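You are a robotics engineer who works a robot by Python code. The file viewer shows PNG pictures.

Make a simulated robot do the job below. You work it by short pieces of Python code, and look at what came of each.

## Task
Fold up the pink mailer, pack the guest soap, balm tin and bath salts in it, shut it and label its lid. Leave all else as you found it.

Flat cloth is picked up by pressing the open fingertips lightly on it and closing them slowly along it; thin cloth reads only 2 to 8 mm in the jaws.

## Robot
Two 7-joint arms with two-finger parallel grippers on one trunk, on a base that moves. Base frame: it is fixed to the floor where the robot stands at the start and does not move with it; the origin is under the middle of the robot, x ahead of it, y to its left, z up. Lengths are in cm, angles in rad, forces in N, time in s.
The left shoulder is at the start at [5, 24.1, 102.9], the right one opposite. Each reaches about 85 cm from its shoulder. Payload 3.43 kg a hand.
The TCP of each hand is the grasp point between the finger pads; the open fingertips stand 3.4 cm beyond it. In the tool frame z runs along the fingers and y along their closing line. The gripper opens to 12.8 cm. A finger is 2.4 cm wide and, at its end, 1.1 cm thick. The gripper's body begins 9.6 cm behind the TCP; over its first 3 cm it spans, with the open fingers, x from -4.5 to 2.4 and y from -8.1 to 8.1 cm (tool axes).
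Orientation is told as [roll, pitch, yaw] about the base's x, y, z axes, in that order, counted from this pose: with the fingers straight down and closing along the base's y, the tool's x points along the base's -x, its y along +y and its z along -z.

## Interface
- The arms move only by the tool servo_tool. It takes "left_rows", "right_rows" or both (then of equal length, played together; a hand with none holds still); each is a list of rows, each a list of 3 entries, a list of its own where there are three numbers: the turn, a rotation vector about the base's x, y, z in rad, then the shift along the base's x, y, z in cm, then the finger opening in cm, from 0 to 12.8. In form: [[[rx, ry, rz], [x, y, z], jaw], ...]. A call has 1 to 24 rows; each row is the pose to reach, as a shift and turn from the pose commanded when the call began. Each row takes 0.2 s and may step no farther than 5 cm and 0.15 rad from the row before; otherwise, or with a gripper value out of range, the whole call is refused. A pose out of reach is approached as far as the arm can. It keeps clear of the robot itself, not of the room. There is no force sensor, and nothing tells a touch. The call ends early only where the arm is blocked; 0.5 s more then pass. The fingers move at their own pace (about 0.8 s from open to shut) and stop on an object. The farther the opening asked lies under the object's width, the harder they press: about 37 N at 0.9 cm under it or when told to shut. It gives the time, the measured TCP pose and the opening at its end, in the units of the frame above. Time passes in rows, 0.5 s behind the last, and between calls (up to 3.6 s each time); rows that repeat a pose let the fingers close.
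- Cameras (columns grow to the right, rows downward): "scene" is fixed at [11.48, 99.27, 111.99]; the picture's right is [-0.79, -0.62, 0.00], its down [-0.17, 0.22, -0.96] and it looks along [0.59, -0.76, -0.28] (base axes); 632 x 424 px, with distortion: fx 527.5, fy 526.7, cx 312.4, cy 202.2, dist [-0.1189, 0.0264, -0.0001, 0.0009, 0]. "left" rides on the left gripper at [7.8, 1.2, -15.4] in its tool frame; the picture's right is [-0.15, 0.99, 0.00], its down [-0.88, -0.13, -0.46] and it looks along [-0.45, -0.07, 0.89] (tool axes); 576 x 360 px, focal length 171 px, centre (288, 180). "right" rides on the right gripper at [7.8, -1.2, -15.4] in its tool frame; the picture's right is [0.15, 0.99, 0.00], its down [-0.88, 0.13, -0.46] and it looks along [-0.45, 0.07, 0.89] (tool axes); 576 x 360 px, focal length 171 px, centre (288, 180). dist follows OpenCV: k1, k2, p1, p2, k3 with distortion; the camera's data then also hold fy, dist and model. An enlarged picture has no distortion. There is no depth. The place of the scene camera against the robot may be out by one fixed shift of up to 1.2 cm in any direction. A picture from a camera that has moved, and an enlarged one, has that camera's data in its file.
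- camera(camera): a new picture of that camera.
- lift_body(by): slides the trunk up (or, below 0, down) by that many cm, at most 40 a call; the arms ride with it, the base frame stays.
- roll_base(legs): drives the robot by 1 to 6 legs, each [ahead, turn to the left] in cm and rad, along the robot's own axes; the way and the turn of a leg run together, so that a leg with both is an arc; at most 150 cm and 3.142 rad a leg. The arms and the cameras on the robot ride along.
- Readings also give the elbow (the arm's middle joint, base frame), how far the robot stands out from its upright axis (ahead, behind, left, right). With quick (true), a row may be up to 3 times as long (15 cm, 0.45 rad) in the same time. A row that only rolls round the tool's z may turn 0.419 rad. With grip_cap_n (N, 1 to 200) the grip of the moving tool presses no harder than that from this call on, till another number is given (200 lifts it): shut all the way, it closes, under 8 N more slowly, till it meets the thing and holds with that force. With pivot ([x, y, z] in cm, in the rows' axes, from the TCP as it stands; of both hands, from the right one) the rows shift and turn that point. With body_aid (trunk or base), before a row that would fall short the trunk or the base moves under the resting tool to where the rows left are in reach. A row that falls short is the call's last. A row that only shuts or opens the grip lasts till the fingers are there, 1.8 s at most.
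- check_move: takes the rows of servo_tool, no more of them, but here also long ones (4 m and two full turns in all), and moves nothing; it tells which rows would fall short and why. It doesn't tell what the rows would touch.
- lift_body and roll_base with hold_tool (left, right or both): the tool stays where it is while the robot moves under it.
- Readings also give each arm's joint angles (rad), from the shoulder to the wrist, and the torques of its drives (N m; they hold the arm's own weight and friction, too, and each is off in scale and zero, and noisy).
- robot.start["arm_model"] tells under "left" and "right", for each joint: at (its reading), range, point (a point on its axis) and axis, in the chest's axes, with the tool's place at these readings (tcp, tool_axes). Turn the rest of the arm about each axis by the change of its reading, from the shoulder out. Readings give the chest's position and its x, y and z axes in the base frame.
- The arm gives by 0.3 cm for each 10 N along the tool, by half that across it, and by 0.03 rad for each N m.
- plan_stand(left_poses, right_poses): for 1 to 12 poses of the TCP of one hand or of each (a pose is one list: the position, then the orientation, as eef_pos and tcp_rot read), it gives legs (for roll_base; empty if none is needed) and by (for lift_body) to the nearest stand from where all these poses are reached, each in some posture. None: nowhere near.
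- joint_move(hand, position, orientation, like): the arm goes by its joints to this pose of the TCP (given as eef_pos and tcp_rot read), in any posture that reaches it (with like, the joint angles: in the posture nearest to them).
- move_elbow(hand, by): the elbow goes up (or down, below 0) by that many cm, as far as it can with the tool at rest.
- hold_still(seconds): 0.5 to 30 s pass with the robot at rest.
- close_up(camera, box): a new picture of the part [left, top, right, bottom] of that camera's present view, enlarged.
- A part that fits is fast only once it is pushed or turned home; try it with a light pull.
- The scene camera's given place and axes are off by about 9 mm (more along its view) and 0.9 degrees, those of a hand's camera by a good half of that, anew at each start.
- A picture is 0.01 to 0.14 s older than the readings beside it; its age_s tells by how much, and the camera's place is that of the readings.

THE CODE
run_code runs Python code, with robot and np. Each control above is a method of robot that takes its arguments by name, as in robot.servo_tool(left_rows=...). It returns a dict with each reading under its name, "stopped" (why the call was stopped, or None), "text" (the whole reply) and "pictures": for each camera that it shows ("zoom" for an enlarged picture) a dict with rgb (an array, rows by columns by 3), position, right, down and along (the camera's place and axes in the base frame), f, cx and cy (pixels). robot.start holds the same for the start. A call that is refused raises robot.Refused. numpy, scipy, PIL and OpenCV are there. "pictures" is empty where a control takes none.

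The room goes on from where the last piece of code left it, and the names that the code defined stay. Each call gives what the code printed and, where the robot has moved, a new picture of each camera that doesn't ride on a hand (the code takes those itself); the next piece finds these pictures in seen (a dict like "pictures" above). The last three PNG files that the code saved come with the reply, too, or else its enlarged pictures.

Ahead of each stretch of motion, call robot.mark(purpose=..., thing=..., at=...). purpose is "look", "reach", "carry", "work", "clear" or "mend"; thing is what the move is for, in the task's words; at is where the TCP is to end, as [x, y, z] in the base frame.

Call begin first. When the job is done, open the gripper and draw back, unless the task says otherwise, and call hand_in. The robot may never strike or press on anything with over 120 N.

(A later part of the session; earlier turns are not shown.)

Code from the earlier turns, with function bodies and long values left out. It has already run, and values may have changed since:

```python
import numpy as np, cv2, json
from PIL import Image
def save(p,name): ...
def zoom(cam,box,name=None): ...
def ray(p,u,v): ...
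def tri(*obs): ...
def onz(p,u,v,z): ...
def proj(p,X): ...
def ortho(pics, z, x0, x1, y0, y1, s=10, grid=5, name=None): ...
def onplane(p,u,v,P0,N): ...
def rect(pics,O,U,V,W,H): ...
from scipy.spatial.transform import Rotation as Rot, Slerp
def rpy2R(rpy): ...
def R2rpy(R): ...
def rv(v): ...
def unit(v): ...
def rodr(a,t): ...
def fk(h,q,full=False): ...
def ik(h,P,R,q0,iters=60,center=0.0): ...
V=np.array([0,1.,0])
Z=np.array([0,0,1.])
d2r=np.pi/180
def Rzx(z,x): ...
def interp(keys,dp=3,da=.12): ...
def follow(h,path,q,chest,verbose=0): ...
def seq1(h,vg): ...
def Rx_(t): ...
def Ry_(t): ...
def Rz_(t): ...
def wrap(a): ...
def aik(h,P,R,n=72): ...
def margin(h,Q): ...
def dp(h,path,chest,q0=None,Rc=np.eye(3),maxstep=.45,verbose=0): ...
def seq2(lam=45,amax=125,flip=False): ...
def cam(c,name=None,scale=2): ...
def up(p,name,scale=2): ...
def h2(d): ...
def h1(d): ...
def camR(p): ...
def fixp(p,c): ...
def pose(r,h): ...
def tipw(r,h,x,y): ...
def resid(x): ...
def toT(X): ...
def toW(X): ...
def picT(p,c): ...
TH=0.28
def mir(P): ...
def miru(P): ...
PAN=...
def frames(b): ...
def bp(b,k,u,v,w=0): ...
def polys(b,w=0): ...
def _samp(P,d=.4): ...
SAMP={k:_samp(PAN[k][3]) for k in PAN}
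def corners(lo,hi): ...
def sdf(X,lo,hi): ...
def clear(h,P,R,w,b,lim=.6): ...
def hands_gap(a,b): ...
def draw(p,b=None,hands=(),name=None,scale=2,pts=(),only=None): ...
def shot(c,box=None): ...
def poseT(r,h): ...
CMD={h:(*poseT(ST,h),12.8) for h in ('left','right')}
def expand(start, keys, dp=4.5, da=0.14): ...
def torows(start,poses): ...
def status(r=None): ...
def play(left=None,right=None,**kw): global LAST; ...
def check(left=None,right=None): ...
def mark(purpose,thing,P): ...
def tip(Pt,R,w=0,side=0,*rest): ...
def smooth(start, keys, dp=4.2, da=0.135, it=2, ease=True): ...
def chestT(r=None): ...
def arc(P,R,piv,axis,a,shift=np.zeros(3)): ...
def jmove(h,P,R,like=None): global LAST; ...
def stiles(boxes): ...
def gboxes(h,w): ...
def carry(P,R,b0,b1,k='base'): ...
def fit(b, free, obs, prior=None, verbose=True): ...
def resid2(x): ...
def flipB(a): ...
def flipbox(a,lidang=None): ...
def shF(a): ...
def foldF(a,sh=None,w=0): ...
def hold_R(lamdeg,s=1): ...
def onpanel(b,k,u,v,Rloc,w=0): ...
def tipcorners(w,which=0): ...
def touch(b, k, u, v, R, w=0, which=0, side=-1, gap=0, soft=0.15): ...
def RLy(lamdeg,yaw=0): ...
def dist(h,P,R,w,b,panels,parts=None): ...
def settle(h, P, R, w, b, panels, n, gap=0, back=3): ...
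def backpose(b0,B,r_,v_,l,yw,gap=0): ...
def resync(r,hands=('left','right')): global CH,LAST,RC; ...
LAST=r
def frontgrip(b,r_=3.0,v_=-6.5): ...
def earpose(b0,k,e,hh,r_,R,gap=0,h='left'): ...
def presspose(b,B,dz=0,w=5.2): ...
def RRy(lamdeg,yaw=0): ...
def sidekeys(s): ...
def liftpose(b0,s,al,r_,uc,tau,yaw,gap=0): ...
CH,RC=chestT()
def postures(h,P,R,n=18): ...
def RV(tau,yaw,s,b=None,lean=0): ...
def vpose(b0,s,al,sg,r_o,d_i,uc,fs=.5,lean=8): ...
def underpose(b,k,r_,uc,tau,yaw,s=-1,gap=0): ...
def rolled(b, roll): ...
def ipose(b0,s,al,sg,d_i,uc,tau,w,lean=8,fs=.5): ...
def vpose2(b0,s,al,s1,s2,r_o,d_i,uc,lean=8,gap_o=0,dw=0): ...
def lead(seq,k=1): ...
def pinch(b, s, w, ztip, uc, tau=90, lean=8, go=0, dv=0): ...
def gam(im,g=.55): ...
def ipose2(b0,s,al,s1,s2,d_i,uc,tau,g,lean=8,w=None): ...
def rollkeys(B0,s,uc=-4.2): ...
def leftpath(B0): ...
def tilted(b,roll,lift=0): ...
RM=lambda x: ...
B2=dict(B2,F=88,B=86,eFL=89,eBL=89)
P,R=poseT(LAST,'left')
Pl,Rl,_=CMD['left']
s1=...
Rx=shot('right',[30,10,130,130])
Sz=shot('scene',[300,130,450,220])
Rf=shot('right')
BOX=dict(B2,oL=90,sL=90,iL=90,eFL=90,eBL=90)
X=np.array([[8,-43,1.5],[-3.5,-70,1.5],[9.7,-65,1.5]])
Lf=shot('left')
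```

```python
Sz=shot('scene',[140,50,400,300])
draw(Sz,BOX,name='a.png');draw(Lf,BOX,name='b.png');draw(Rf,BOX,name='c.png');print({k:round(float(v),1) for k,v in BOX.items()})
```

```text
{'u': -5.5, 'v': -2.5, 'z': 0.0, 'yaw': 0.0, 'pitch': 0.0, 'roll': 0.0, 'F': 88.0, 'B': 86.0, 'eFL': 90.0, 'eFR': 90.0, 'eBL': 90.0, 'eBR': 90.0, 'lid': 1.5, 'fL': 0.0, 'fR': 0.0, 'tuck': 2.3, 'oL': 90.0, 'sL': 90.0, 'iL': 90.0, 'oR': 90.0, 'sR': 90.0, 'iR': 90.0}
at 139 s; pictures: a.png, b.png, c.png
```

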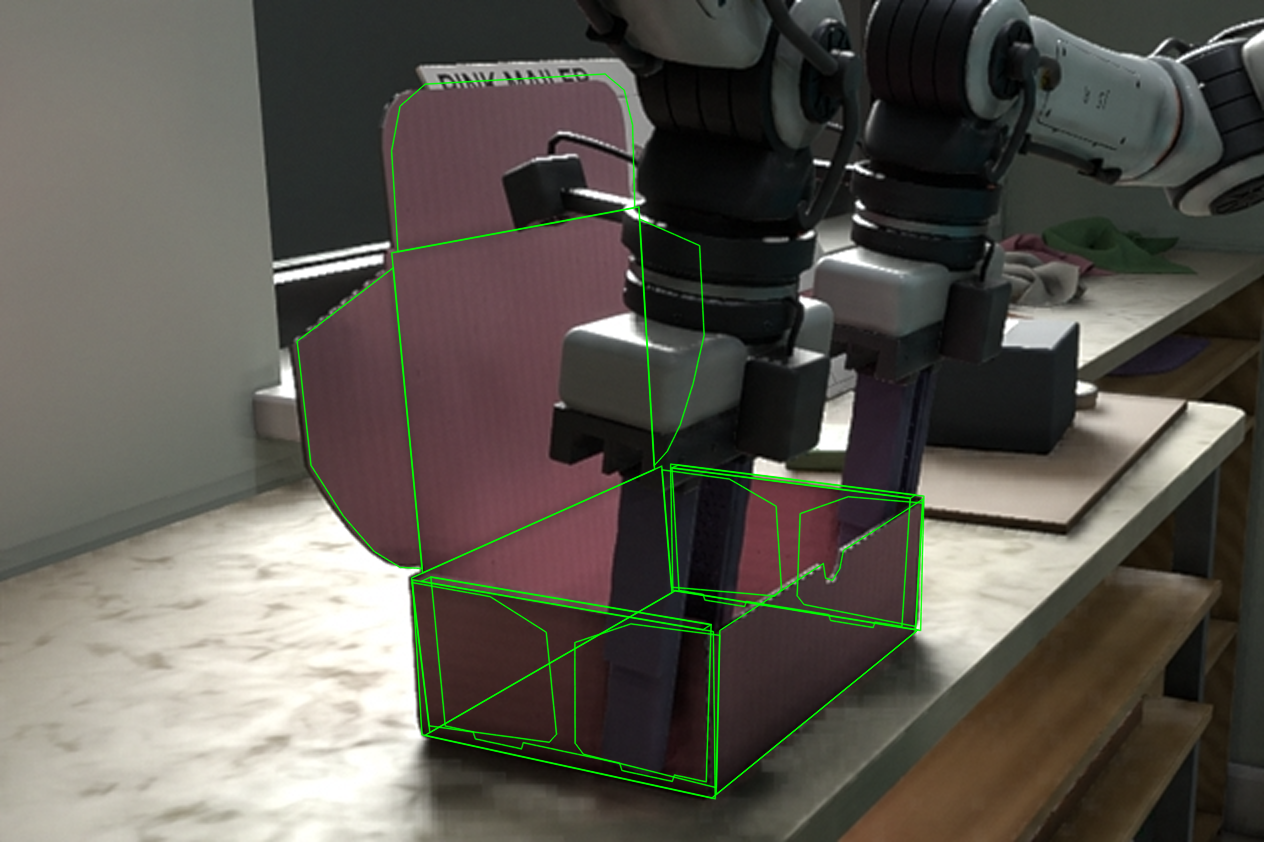

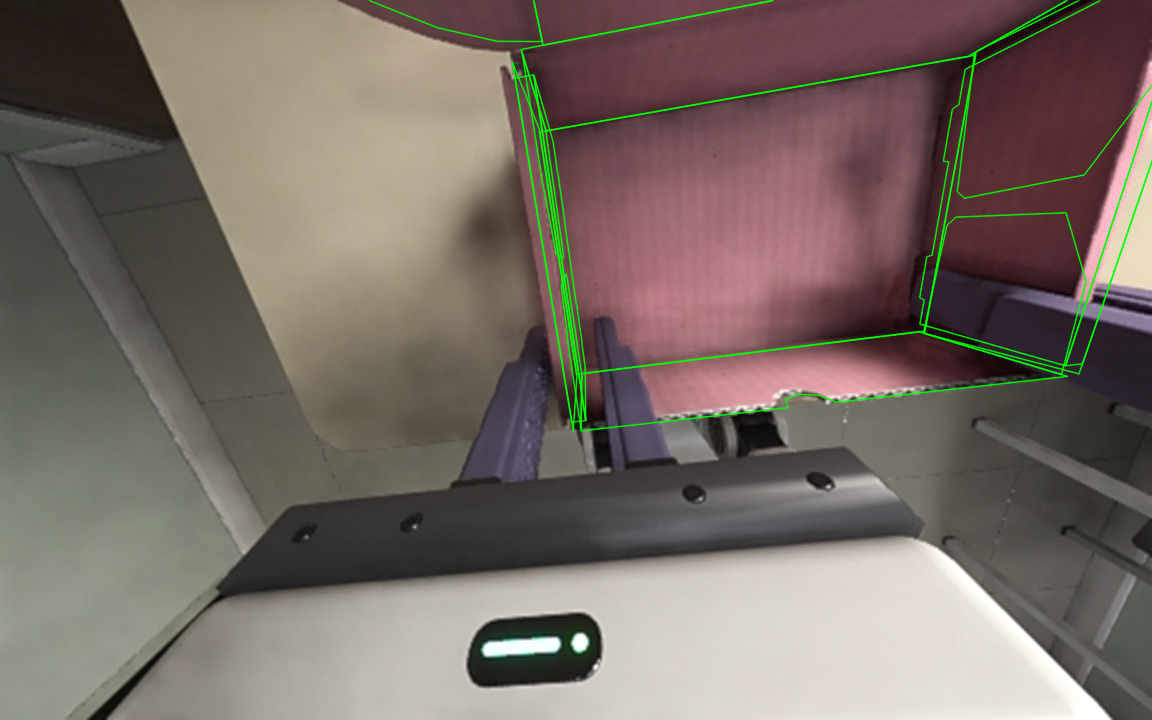

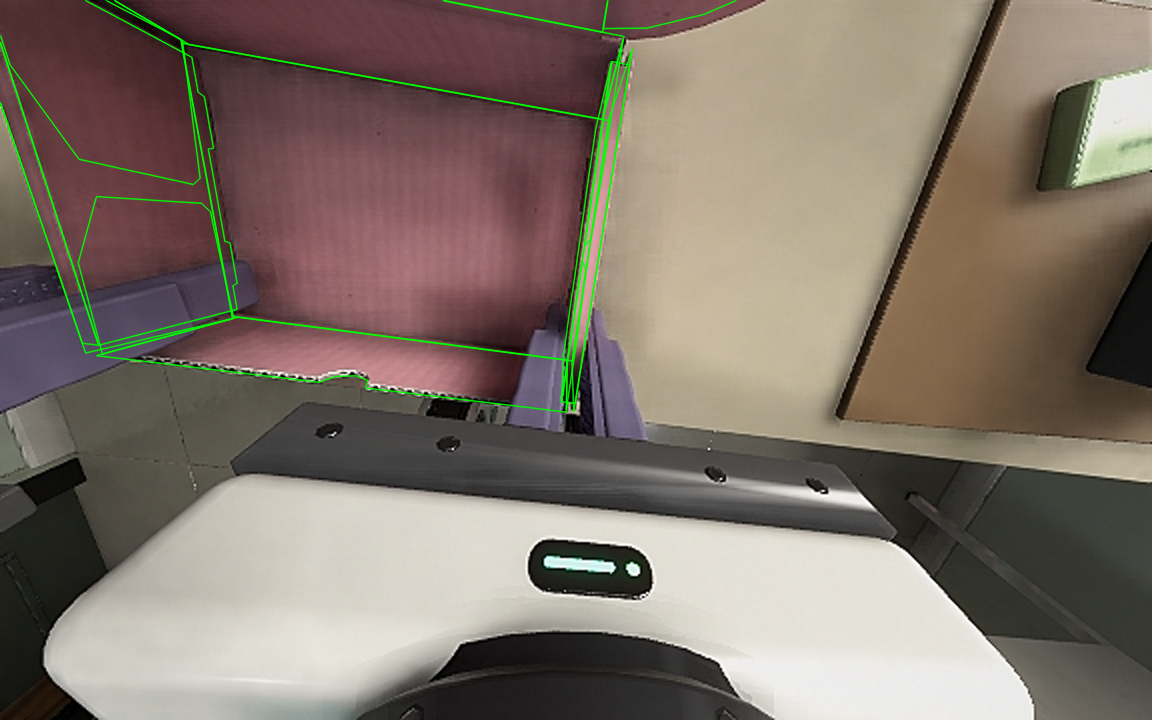

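```python
def lidR(b,s,dn=15):
    Rl_=frames(b)['lid'][0];return Rzx(-s*Rl_[:,1]*np.cos(dn*d2r)-Rl_[:,0]*np.sin(dn*d2r),Rl_[:,0])
def RP(psi,lean=0,az=0):
    # fingers down, camera toward azimuth psi, fingers leaning toward azimuth az
    R=Rzx(-Z,np.array([np.cos(psi*d2r),np.sin(psi*d2r),0]))
    return rv(np.array([np.sin(az*d2r),-np.cos(az*d2r),0])*lean*d2r)@R
def sler(R0,R1):
    f=Slerp([0,1],Rot.from_matrix([R0,R1]));return lambda x:f(x).as_matrix()
def lidtip(b,s,h,v,n=0,dn=15):
    R=lidR(b,s,dn);return tip(bp(b,'lid',13.85+h,s*v,n),R),R
HF=8.3
Pl,Rl,_=CMD['left'];P4,R4=lidtip(BOX,1,HF+3,17.8);P5,_=lidtip(BOX,1,HF,6.3);f=sler(Rl,R4)
up=lambda P,R,d:P-R[:,2]*d
sl=smooth(CMD['left'],[(up(Pl,Rl,8),Rl,2.6),(np.array([-10,13,17.5]),f(.35),3),(np.array([-4,20,20]),f(.8),3),(P4+np.array([0,1,.2]),R4,3),(P5,R4,3)],it=1)
Pr,Rr,_=CMD['right'];Rh=RP(110);Ph=np.array([4.2,-39.5,17.5]);g=sler(Rr,Rh)
s0=(Pr+Z*.15,Rr,2.6)
sr=[s0,s0]+smooth(s0,[(up(Pr,Rr,8),Rr,2.6),(np.array([-8.5,-24,17.5]),g(.4),5),(np.array([-1,-34,18.5]),g(.8),7),(Ph,Rh,7.5)],it=1)
print(len(sl),len(sr))
for i in range(max(len(sl),len(sr))):
    l=sl[min(i,len(sl)-1)];r=sr[min(i,len(sr)-1)]
    print(i,l[0].round(1),clear('left',*l,BOX,.9),r[0].round(1),clear('right',*r,BOX,.9),hands_gap(l,r))
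ql=np.array(LAST['left_joint angles']);qr=np.array(LAST['right_joint angles'])
print(dp('left',[CMD['left'][:2]]+[s[:2] for s in sl],CH,ql,RC,verbose=5)[0]);print(dp('right',[CMD['right'][:2]]+[s[:2] for s in sr],CH,qr,RC,verbose=5)[0]);check(sl,sr)
```

```text
20 19
0 [-10.5   7.9   7.3] {'f+:F': 0.89, 'f-:oL': 0.72, 'f-:sL': 0.72} [-10.1 -12.8   5. ] {'F-:F': 0.86, 'f+:oR': 0.69, 'F+:oR': 0.69, 'F+:sR': 0.69} 6.1
1 [-11.    7.9  11.2] {} [-10.1 -12.8   5. ] {'F-:F': 0.86, 'f+:oR': 0.69, 'F+:oR': 0.69, 'F+:sR': 0.69} 6.4
2 [-11.    8.8  13.7] {} [-10.4 -12.8   7.4] {'f+:oR': 0.69, 'f+:sR': 0.69} 7.9
3 [-10.8   9.8  14.6] {} [-11.  -13.   11.5] {} 9.6
4 [-10.5  10.8  15.5] {} [-10.7 -14.8  13.6] {} 13.3
5 [-10.3  11.9  16.5] {} [-10.2 -16.8  14.4] {} 17.3
6 [-9.9 12.9 17.3] {} [ -9.8 -18.7  15.2] {} 21.4
7 [-9.2 13.9 17.8] {} [ -9.3 -20.6  16.1] {} 25.2
8 [-8.3 15.  18.2] {} [ -8.8 -22.6  16.9] {} 28.3
9 [-7.3 16.1 18.6] {} [ -8.1 -24.4  17.5] {} 31.1
10 [-6.4 17.2 19. ] {} [ -6.9 -26.2  17.7] {} 32.8
11 [-5.5 18.2 19.4] {} [ -5.6 -27.9  17.9] {} 34.8
12 [-4.6 19.3 19.7] {} [ -4.3 -29.7  18.1] {} 37.0
13 [-3.1 19.9 19.9] {} [ -3.  -31.4  18.2] {} 39.2
14 [-1.  19.8 19.7] {} [ -1.6 -33.1  18.4] {} 41.1
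15 [ 1.3 19.5 19.5] {} [ -0.1 -34.9  18.3] {} 43.0
16 [ 2.4 16.4 18.6] {} [  1.7 -36.8  18. ] {} 42.0
17 [ 2.4 12.5 17.6] {} [  3.5 -38.7  17.6] {} 40.4
18 [ 2.4  8.6 16.6] {} [  4.2 -39.5  17.5] {} 37.9
19 [ 2.3  7.1 16.2] {} [  4.2 -39.5  17.5] {} 36.6
0 [ 1.74  0.56 -2.2   2.07 -1.87  1.02  1.56] [32. 39.  4.]
5 [ 1.35  1.08 -1.44  2.34 -1.89  1.27  1.  ] [21. 51. -3.]
10 [ 0.85  1.43 -0.99  2.12 -1.24  0.8  -0.31] [10. 55. -3.]
15 [ 0.77  1.09 -0.81  1.4  -0.7   1.31 -1.38] [ 17.  51. -10.]
20 [ 0.85  0.75 -0.94  1.25 -0.75  1.24 -1.52] [ 24.  44. -15.]
('ok', 0.16, 7.0)
0 [ 0.95  0.45 -1.31  1.97 -2.24  1.72  1.4 ] [ 29. -36. -16.]
5 [ 1.3   0.55 -1.41  2.11 -1.89  1.69  1.39] [ 32. -39.  -7.]
10 [ 1.46  0.88 -1.43  2.1  -1.67  1.6   0.43] [ 26. -47.  -2.]
15 [ 1.59  0.97 -1.54  1.79 -1.56  1.57 -0.63] [ 24. -49.   0.]
('ok', 0.29, 3.8)
left 20 rows: every row is in reach
right 19 rows: every row is in reach
at 139 s; pictures: scene
```

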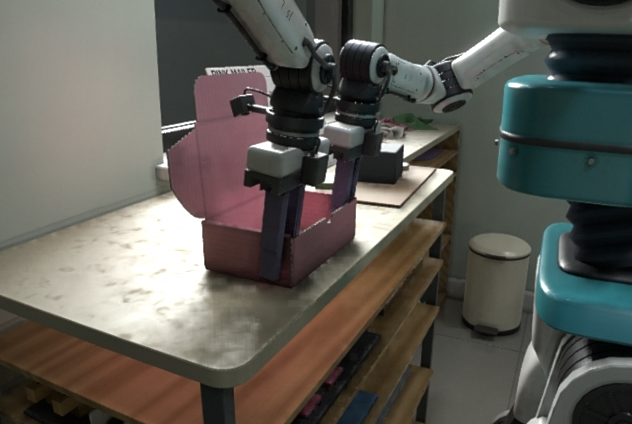

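```python
sr=[s0]+sr
mark('reach','guest soap',Ph)
print(play(sl,sr));status()
Rh1=shot('right');Lx=shot('left',[180,60,400,260]);Sz=shot('scene',[140,50,460,300])
draw(Rh1,None,name='a.png');draw(Lx,BOX,name='b.png');draw(Sz,BOX,name='c.png');pass
```

```text
True
left P [ 2.19  7.21 16.32] err [-0.15  0.13  0.13] [-0.001  0.004  0.004] w 2.96 q [ 1.4   0.83 -1.9   1.27 -0.03  1.08 -1.92] m 0.66
right P [  3.98 -39.39  17.58] err [-0.22  0.11  0.08] [-0.005  0.001 -0.001] w 7.78 q [ 1.4   0.89 -1.28  1.46 -1.7   1.72 -1.36] m 0.29
at 144 s; pictures: scene, a.png, b.png, c.png
```

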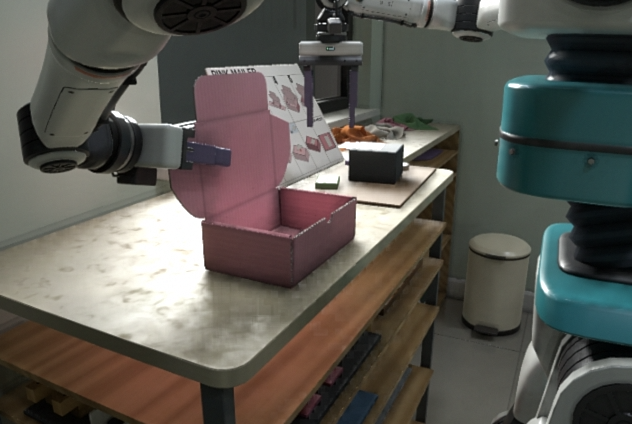

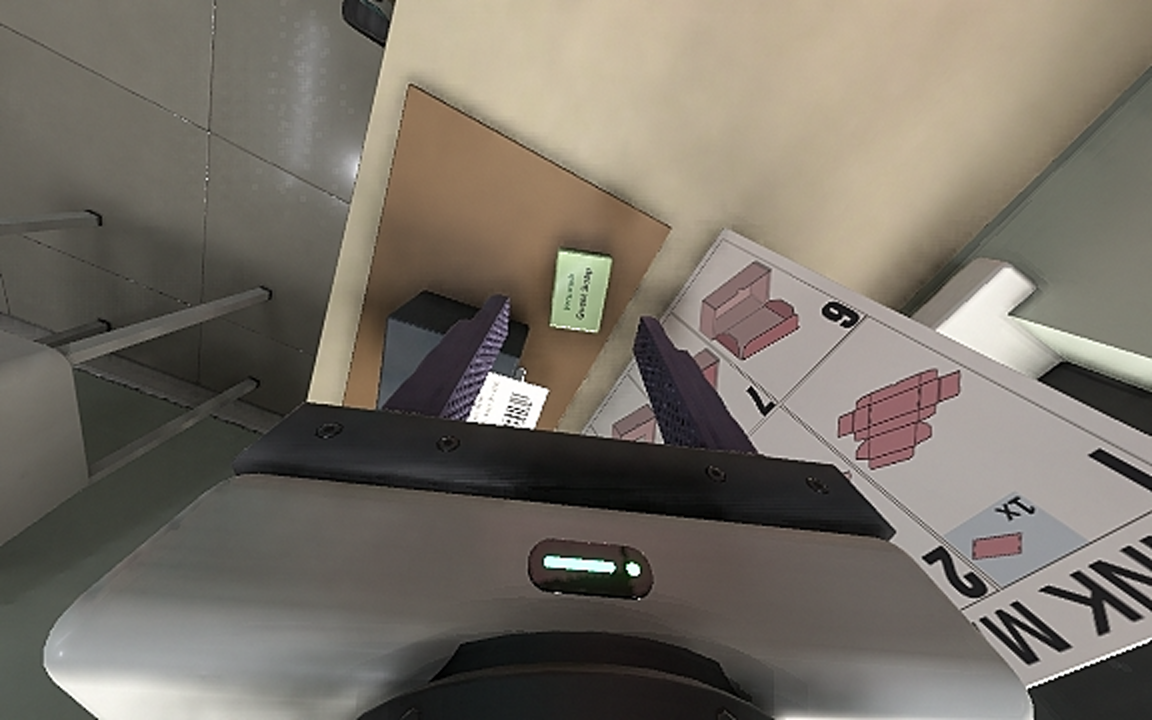

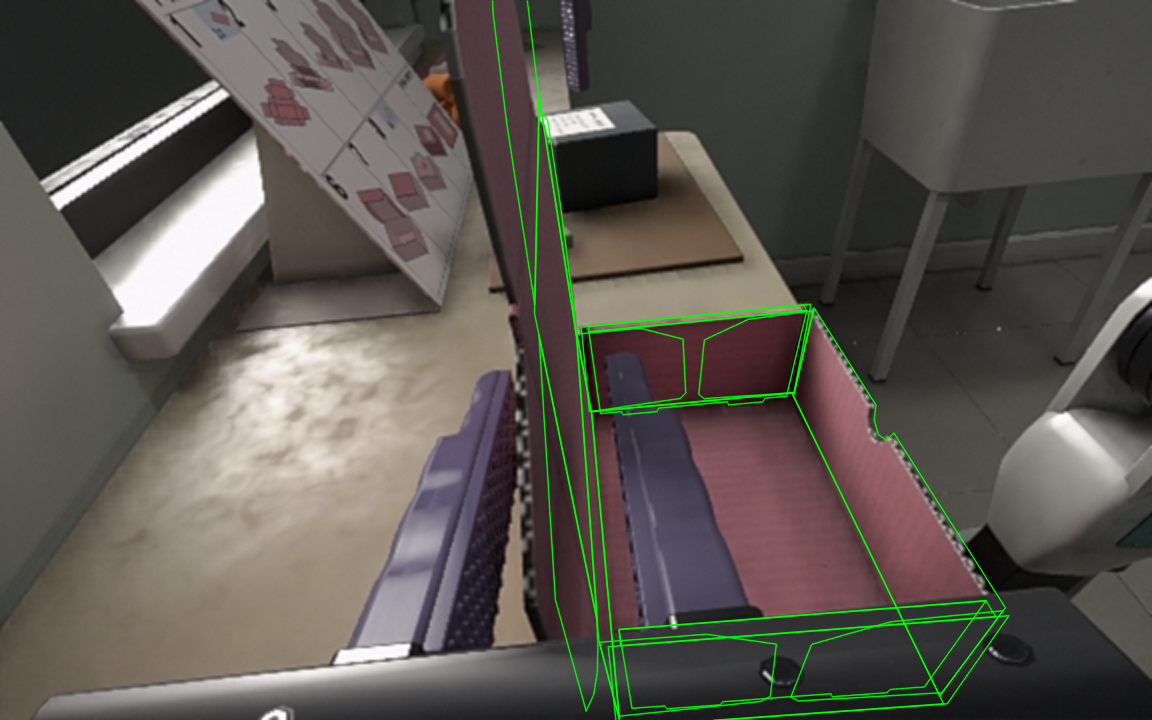

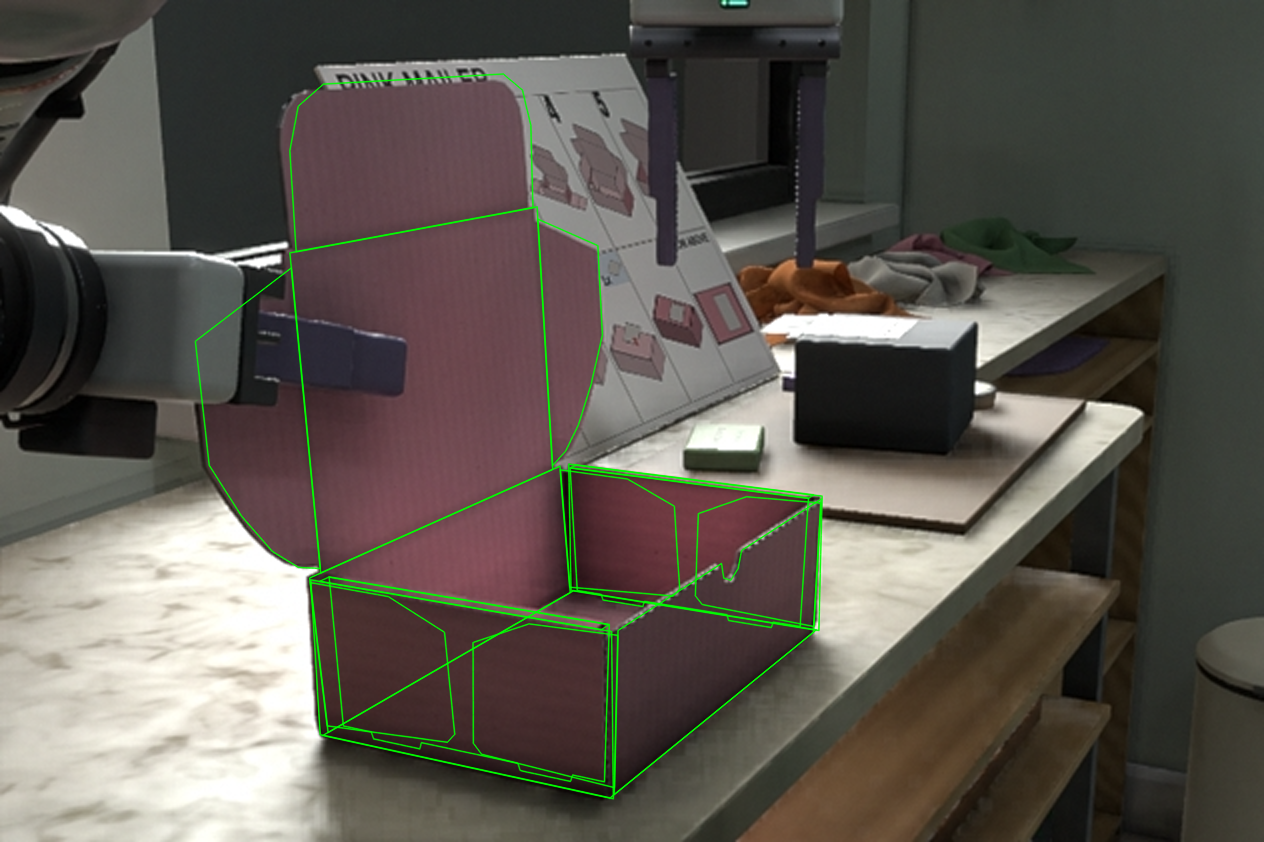

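```python
Rz=shot('right',[180,105,340,220]);Sz2=shot('scene',[300,125,430,205]);Lf=shot('left')
draw(Rz,None,name='a.png');draw(Sz2,None,name='b.png');draw(Lf,BOX,name='c.png',only=['lid','fL','fR','tuck']);pass
```

```text
at 144 s; pictures: a.png, b.png, c.png
```

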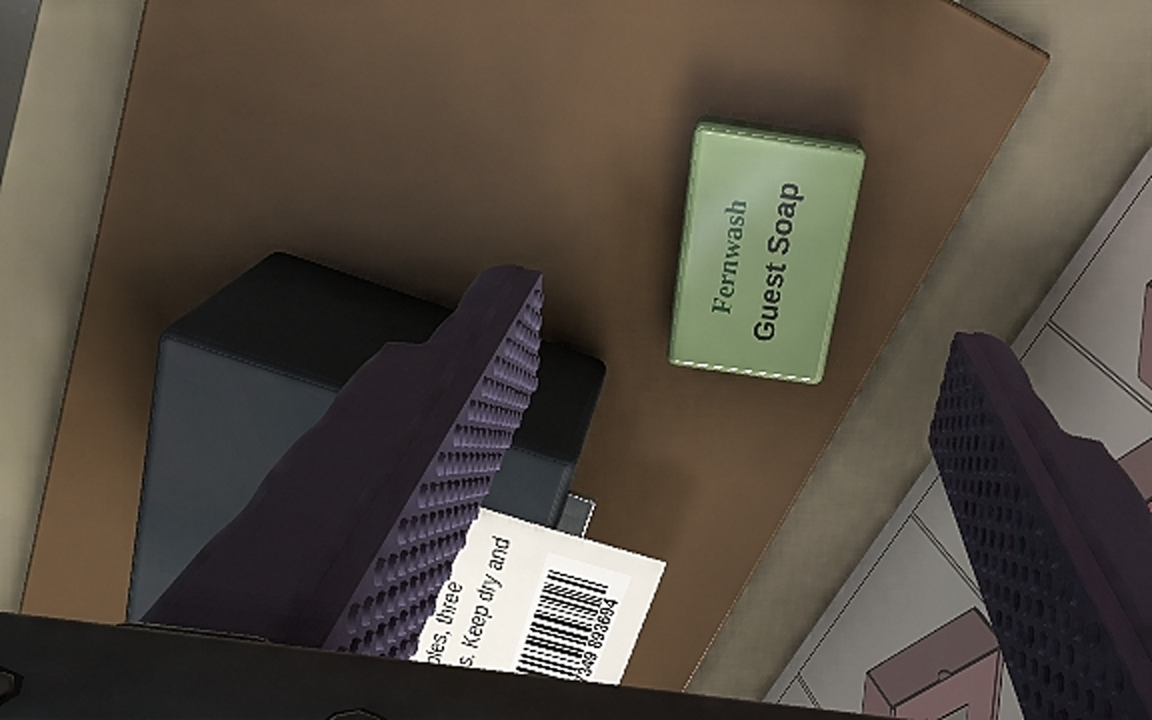

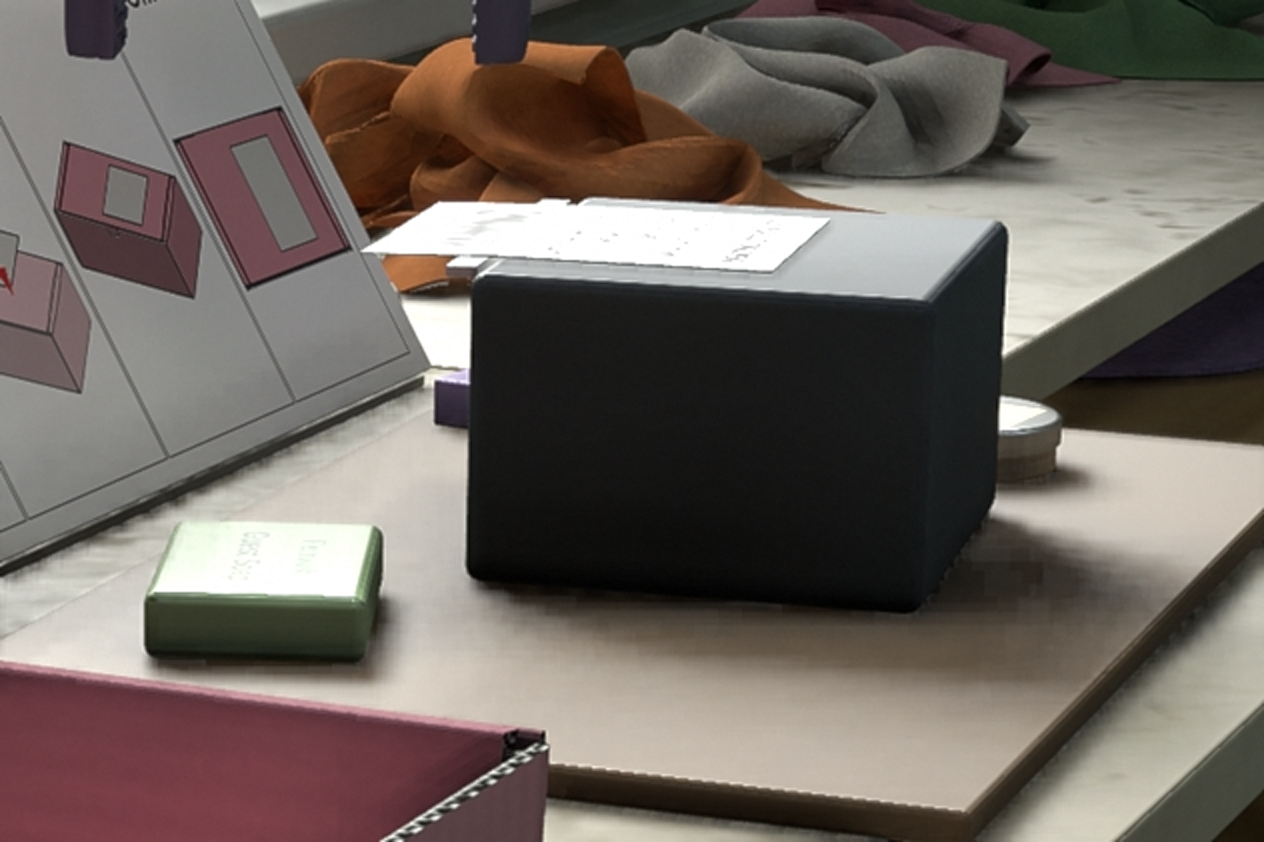

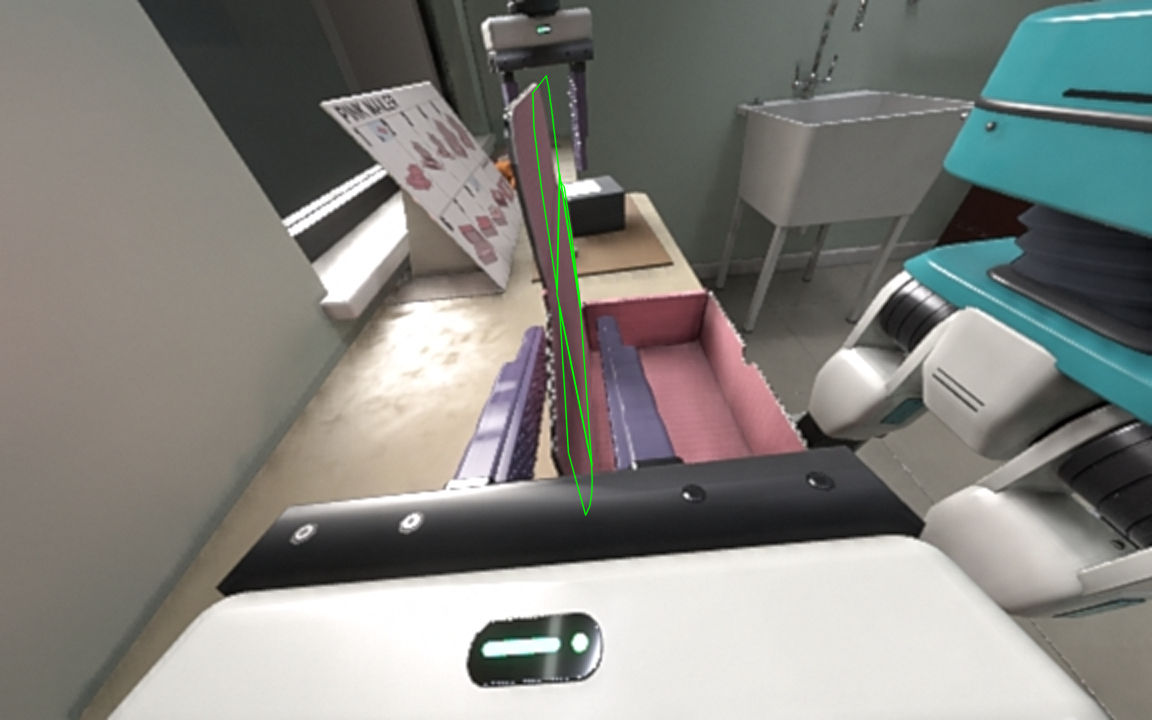

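```python
def T2(*o):return tri(*[(p,(x+.5)/2,(y+.5)/2) for p,x,y in o])
for n,a,c in [('soap FL',(866,150),(145,597)),('NL',(697,122),(367,598)),('FR',(822,385),(178,522)),('NR',(668,365),(382,526)),('disp top NL',(162,335),(932,302)),('disp top FL',(576,462),(473,278)),('label FL',(665,563),(361,251)),('disp bot NL',(277,252),(918,612)),('bot FL',(605,360),(468,577))]:
    print(n,T2((Rz,*a),(Sz2,*c)))
print('board TL',T2((Lf,322,103),(Sz,316,66)),'TR',T2((Lf,430,82),(Sz,627,55)),'BL',T2((Rh1,724,229),(Lf,503,288)),'BR',onz(Sz2,430/2,372/2,.3).round(1))
print('label NL',onz(Sz2,772/2,271/2,8.1).round(1),'NR',onz(Sz2,829/2,218/2,8.1).round(1),'FR',onz(Sz2,438/2,203/2,8.1).round(1))
print('salts corner',onz(Sz2,435/2,425/2,.6).round(1),'tin',onz(Sz2,1057/2,468/2,.6).round(1))
C=np.array([onz(Rz,(x+.5)/2,(y+.5)/2,2.1) for x,y in [(697,122),(866,150),(822,385),(668,365)]]);print(C.round(2),C.mean(0).round(2),np.linalg.norm(C-np.roll(C,1,0),axis=1).round(2))
d=(C[1]-C[0]+C[2]-C[3]);print(np.degrees(np.arctan2(d[1],d[0])));d=(C[0]-C[3]+C[1]-C[2]);print(np.degrees(np.arctan2(d[1],d[0])))
```

```text
soap FL (array([  6.27, -36.4 ,   2.19]), [0.04, 0.04])
NL (array([  1.63, -38.04,   2.31]), [0.09, 0.09])
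FR (array([  8.81, -43.27,   2.23]), [0.08, 0.08])
NR (array([  4.25, -45.  ,   2.23]), [0.06, 0.06])
disp top NL (array([ -7.99, -48.16,   8.06]), [0.07, 0.07])
disp top FL (array([  2.65, -46.4 ,   8.06]), [0.08, 0.08])
label FL (array([  6.17, -48.01,   8.18]), [0.03, 0.03])
disp bot NL (array([ -8.  , -48.09,   0.77]), [0.07, 0.07])
bot FL (array([  2.56, -46.36,   0.87]), [0.03, 0.03])
board TL (array([ 28.99, -29.49,  26.45]), [0.04, 0.04]) TR (array([ 28.97, -71.98,  26.33]), [0.0, 0.0]) BL (array([ 14.18, -29.55,   0.78]), [0.11, 0.11]) BR [ 14.1 -71.4   0.3]
label NL [ -3.4 -50.3   8.1] NR [ -2.2 -58.    8.1] FR [  7.4 -55.8   8.1]
salts corner [ 10.6 -63.3   0.6] tin [ -6.3 -65.5   0.6]
[[  1.72 -38.04   2.1 ]
 [  6.32 -36.39   2.1 ]
 [  8.92 -43.28   2.1 ]
 [  4.32 -45.03   2.1 ]] [  5.32 -40.69   2.1 ] [7.46 4.89 7.36 4.92]
20.243911593227917
110.511721848298
at 144 s; pictures: none, as the robot has not moved
```

```python
def obox(c,half,yaw):return (np.array(c,float),np.array(half,float),rv(Z*yaw*d2r))
OBS={'disp':obox((-1.8,-52.55,4.3),(5.45,5.4,3.8),9.3),'label':obox((2,-52.9,8.15),(4.95,3.95,.1),10),'tray':obox((-1,-51.5,.3),(12.2,19.2,.3),3)}
a=np.arctan2(29-14.15,26.4-.7);OBS['board']=(np.array([21.9,-50.7,13.4]),np.array([.4,21.4,14.9]),rv(V*a))
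def oclear(h,P,R,w,lim=1.5,extra=None):
    out={}
    for g,(lo,hi) in gboxes(h,w).items():
        X=np.array(np.meshgrid(*[np.linspace(l,u,7) for l,u in zip(lo,hi)])).reshape(3,-1).T@R.T+P
        for k,(c,hf,Ro) in dict(OBS,**(extra or {})).items():
            d=sdf((X-c)@Ro,-hf,hf).min()
            if d<lim:out[g+':'+k]=round(float(d),2)
    return out
BOX=dict(BOX,u=-5.45,v=-2.42,lid=0)
Pg,Rg=np.array([5.27,-40.68,4.25]),RP(110.4)
sr=smooth(CMD['right'],[(Pg+Z*6,Rg,7.2),(Pg,Rg,7.2)],dp=3.6,it=1)
for s in sr:print(s[0].round(1),oclear('right',*s))
P5,R4=lidtip(BOX,1,HF,6.3);print(P5,CMD['left'][0])
sl=[(P5,R4,2),(P5,R4,0)]
mark('reach','guest soap',Pg)
print(play(sl,sr));print(play(right=[(Pg,Rg,0)],grip_cap_n=15));status()
Rz=shot('right',[200,100,380,220]);draw(Rz,None,name='a.png');pass
```

```text
[  4.5 -39.8  15.5] {}
[  5.  -40.3  12.3] {}
[  5.2 -40.6   8.9] {}
[  5.3 -40.7   5.6] {}
[  5.3 -40.7   4.2] {'f+:tray': 0.25, 'f-:tray': 0.25}
[ 2.62168303  7.16414781 16.18081472] [ 2.33534911  7.08414781 16.19428132]
True
True
left P [ 2.54  7.13 16.18] err [-0.08 -0.04 -0.  ] [-0.001 -0.002  0.002] w 0.23 q [ 1.4   0.81 -1.91  1.24 -0.03  1.1  -1.9 ] m 0.66
right P [  5.46 -40.66   4.41] err [0.19 0.02 0.16] [-0.002 -0.001  0.002] w 4.94 q [ 1.21  0.84 -1.38  1.29 -1.78  1.43 -1.47] m 0.58
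at 147 s; pictures: scene, a.png
```

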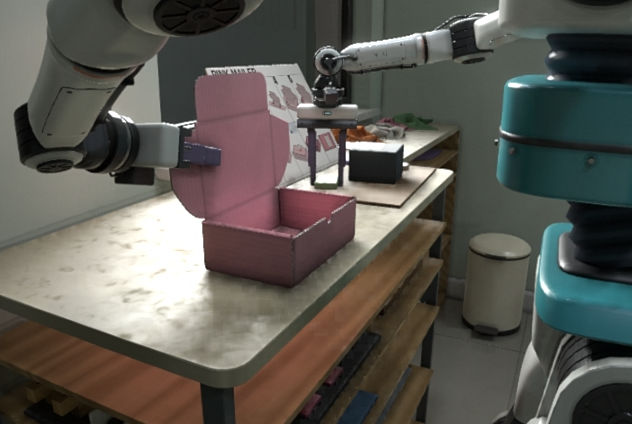

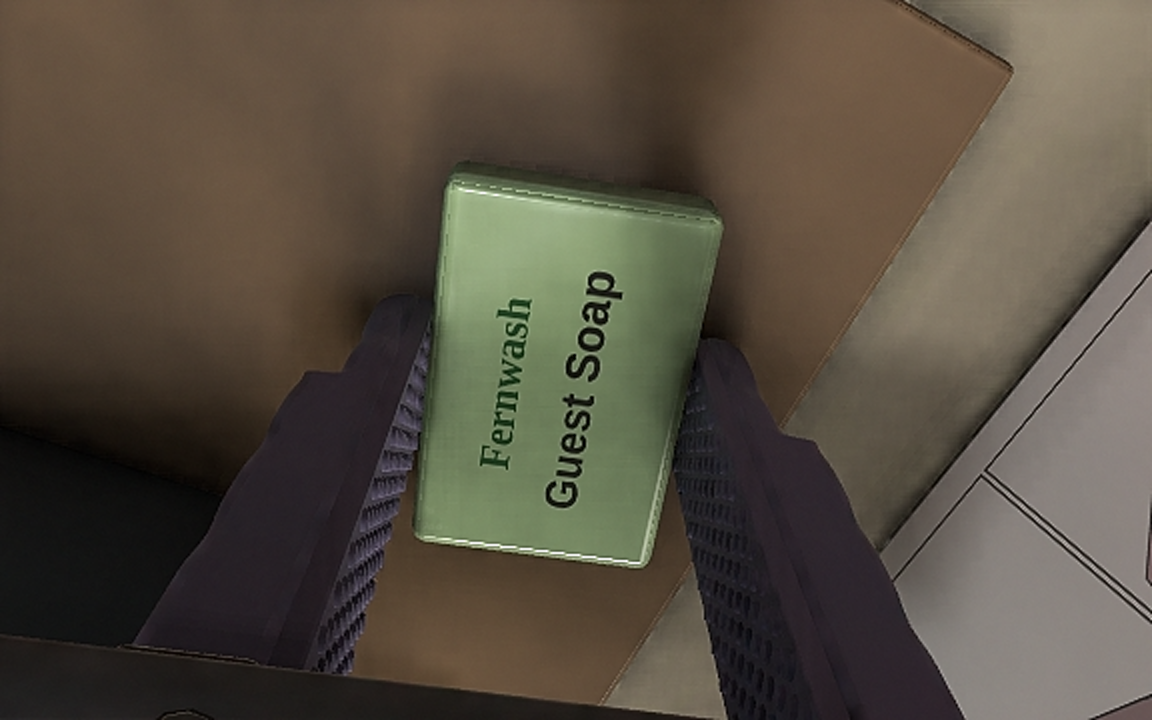

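```python
def itemclear(P,R,c,half,b,lim=.8,Ri=np.eye(3)):
    F=frames(b);out={}
    for k in PAN:
        X=(((SAMP[k]@F[k][0].T+F[k][1])-P)@R-c)@Ri;d=sdf(X,-half,half).min()-TH/2
        if d<lim:out[k]=round(float(d),2)
    return out
Rp=RP(90);Pp=np.array([-7.35,-6.6,3.97]);g=sler(Rg,Rp)
sr=smooth(CMD['right'],[(Pg+np.array([-.5,.5,6]),Rg,0),(np.array([-2,-31,13.5]),g(.4),0),(np.array([-7,-19,14]),g(.9),0),(Pp+np.array([0,-.3,9.8]),Rp,0),(Pp+Z*4,Rp,0),(Pp,Rp,0)],dp=3.8,it=1)
sr=sr[:-1]+expand(sr[-2],[sr[-1]+(2,)])
for s in sr:print(s[0].round(1),oclear('right',s[0],s[1],4.95),clear('right',s[0],s[1],4.95,BOX,1),itemclear(s[0],s[1],np.array([0,0,2.85]),np.array([3.7,2.45,.8]),BOX),hands_gap(CMD['left'],s))
check(right=sr)
```

```text
[  5.1 -40.5   6.4] {} {} {} 34.5
[  4.4 -39.6   9.8] {} {} {} 34.2
[  2.4 -37.   11.4] {} {} {} 32.1
[  0.4 -34.2  12.4] {} {} {} 29.8
[ -1.6 -31.3  13.2] {} {} {} 27.6
[ -3.2 -28.   13.6] {} {} {} 25.1
[ -4.6 -24.7  13.8] {} {} {} 22.6
[ -6.  -21.3  13.9] {} {} {} 20.4
[ -6.9 -17.8  14. ] {} {} {} 18.3
[ -7.1 -14.1  13.9] {} {} {} 16.3
[ -7.2 -10.5  13.8] {} {} {} 13.6
[-7.3 -7.2 12.7] {} {} {} 10.3
[-7.3 -6.7  9.1] {} {} {} 8.3
[-7.4 -6.6  5.4] {} {} {} 7.9
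[-7.4 -6.6  4.7] {} {} {'base': 0.77} 7.9
[-7.4 -6.6  4. ] {} {'f+:base': 0.29, 'f-:base': 0.29, 'f+:table': 0.57, 'f-:table': 0.57} {'base': 0.04} 7.9
right 16 rows: every row is in reach
at 147 s; pictures: scene
```

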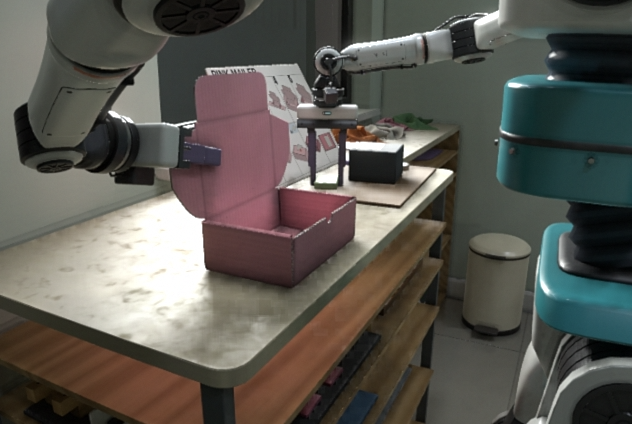

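```python
mark('carry','guest soap',Pp)
print(play(right=sr));status()
print(play(right=[(Pp,Rp,5.8)],grip_cap_n=200))
Rz1=shot('right');draw(Rz1,BOX,name='a.png')
Ph=np.array([-3.5,-63.5,16.5]);Rh=RP(85)
sr=smooth(CMD['right'],[(Pp+Z*8.5,Rp,5.8),(np.array([-7.3,-20,16]),Rp,6),(np.array([-5.5,-45,17.5]),Rh,7),(Ph,Rh,7)],dp=4.5,it=1)
print([(oclear('right',*s,lim=3),clear('right',*s,BOX,.5)) for s in sr]);check(right=sr)
```

```text
True
left P [ 2.55  7.13 16.18] err [-0.07 -0.03 -0.  ] [-0.001 -0.002  0.002] w 0.23 q [ 1.4   0.81 -1.91  1.24 -0.03  1.1  -1.9 ] m 0.66
right P [-7.3  -6.56  3.88] err [ 0.05  0.04 -0.09] [ 0.003  0.005 -0.002] w 4.94 q [ 1.18  0.24 -1.5   1.6  -1.94  1.55 -0.2 ] m 0.45
True
[({}, {}), ({}, {}), ({}, {}), ({}, {}), ({}, {}), ({}, {}), ({}, {}), ({}, {}), ({}, {}), ({}, {}), ({}, {}), ({}, {}), ({}, {}), ({}, {}), ({}, {}), ({}, {})]
right 16 rows: every row is in reach
at 151 s; pictures: scene, a.png
```

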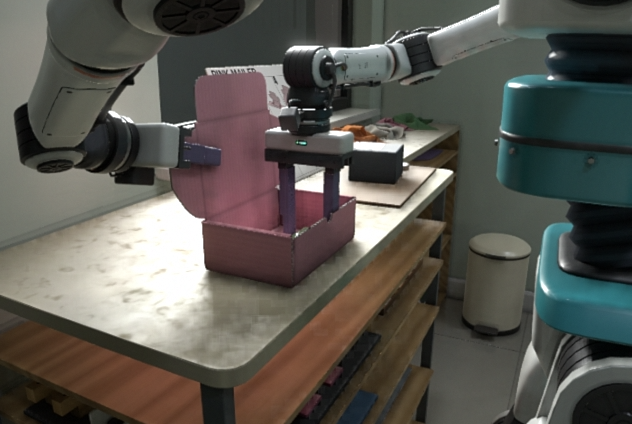

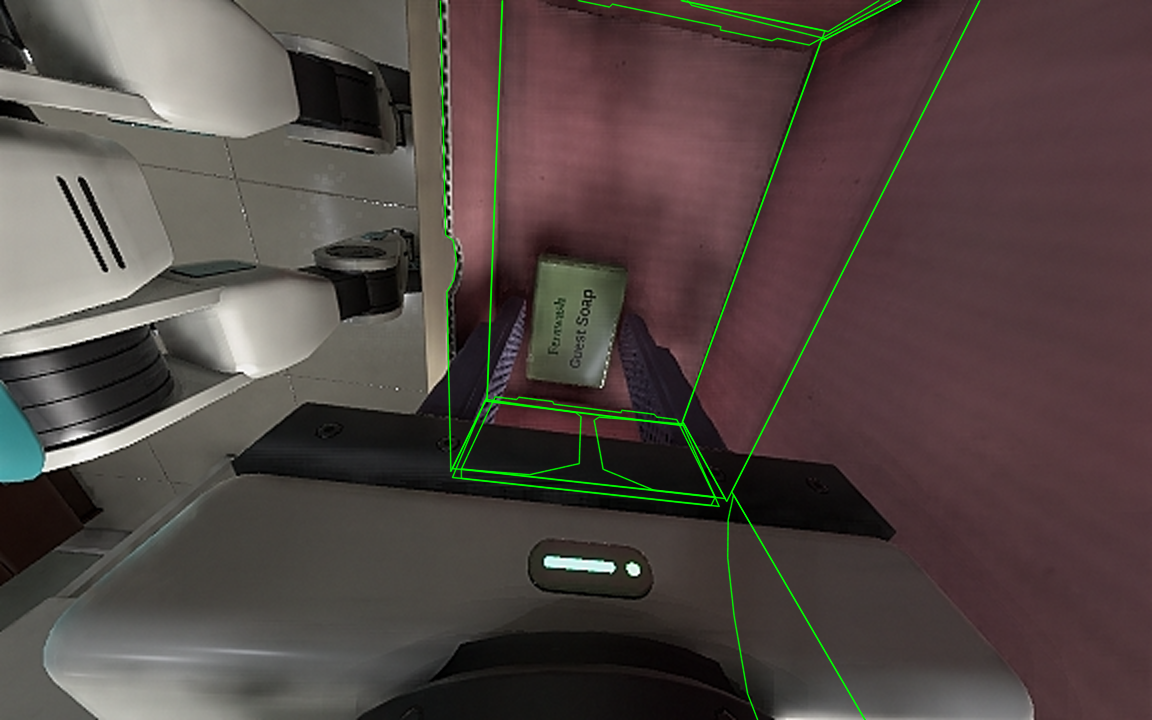

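```python
sr=[(s[0],s[1],5.8 if i<5 else 7.) for i,s in enumerate(sr)]
mark('reach','balm tin',Ph)
print(play(right=sr));status()
Rh2=shot('right');Rz=shot('right',[220,100,400,225]);Sz2=shot('scene',[300,125,430,205])
draw(Rh2,None,name='a.png');draw(Rz,None,name='b.png');pass
```

```text
True
left P [ 2.55  7.12 16.18] err [-0.07 -0.04 -0.  ] [-0.001 -0.003  0.004] w 0.23 q [ 1.4   0.81 -1.9   1.24 -0.03  1.1  -1.9 ] m 0.66
right P [ -3.61 -63.69  16.56] err [-0.11 -0.19  0.06] [ 0.003 -0.    -0.002] w 7.02 q [ 1.3   1.32 -1.22  1.26 -1.66  1.64 -1.53] m 0.37
at 155 s; pictures: scene, a.png, b.png
```

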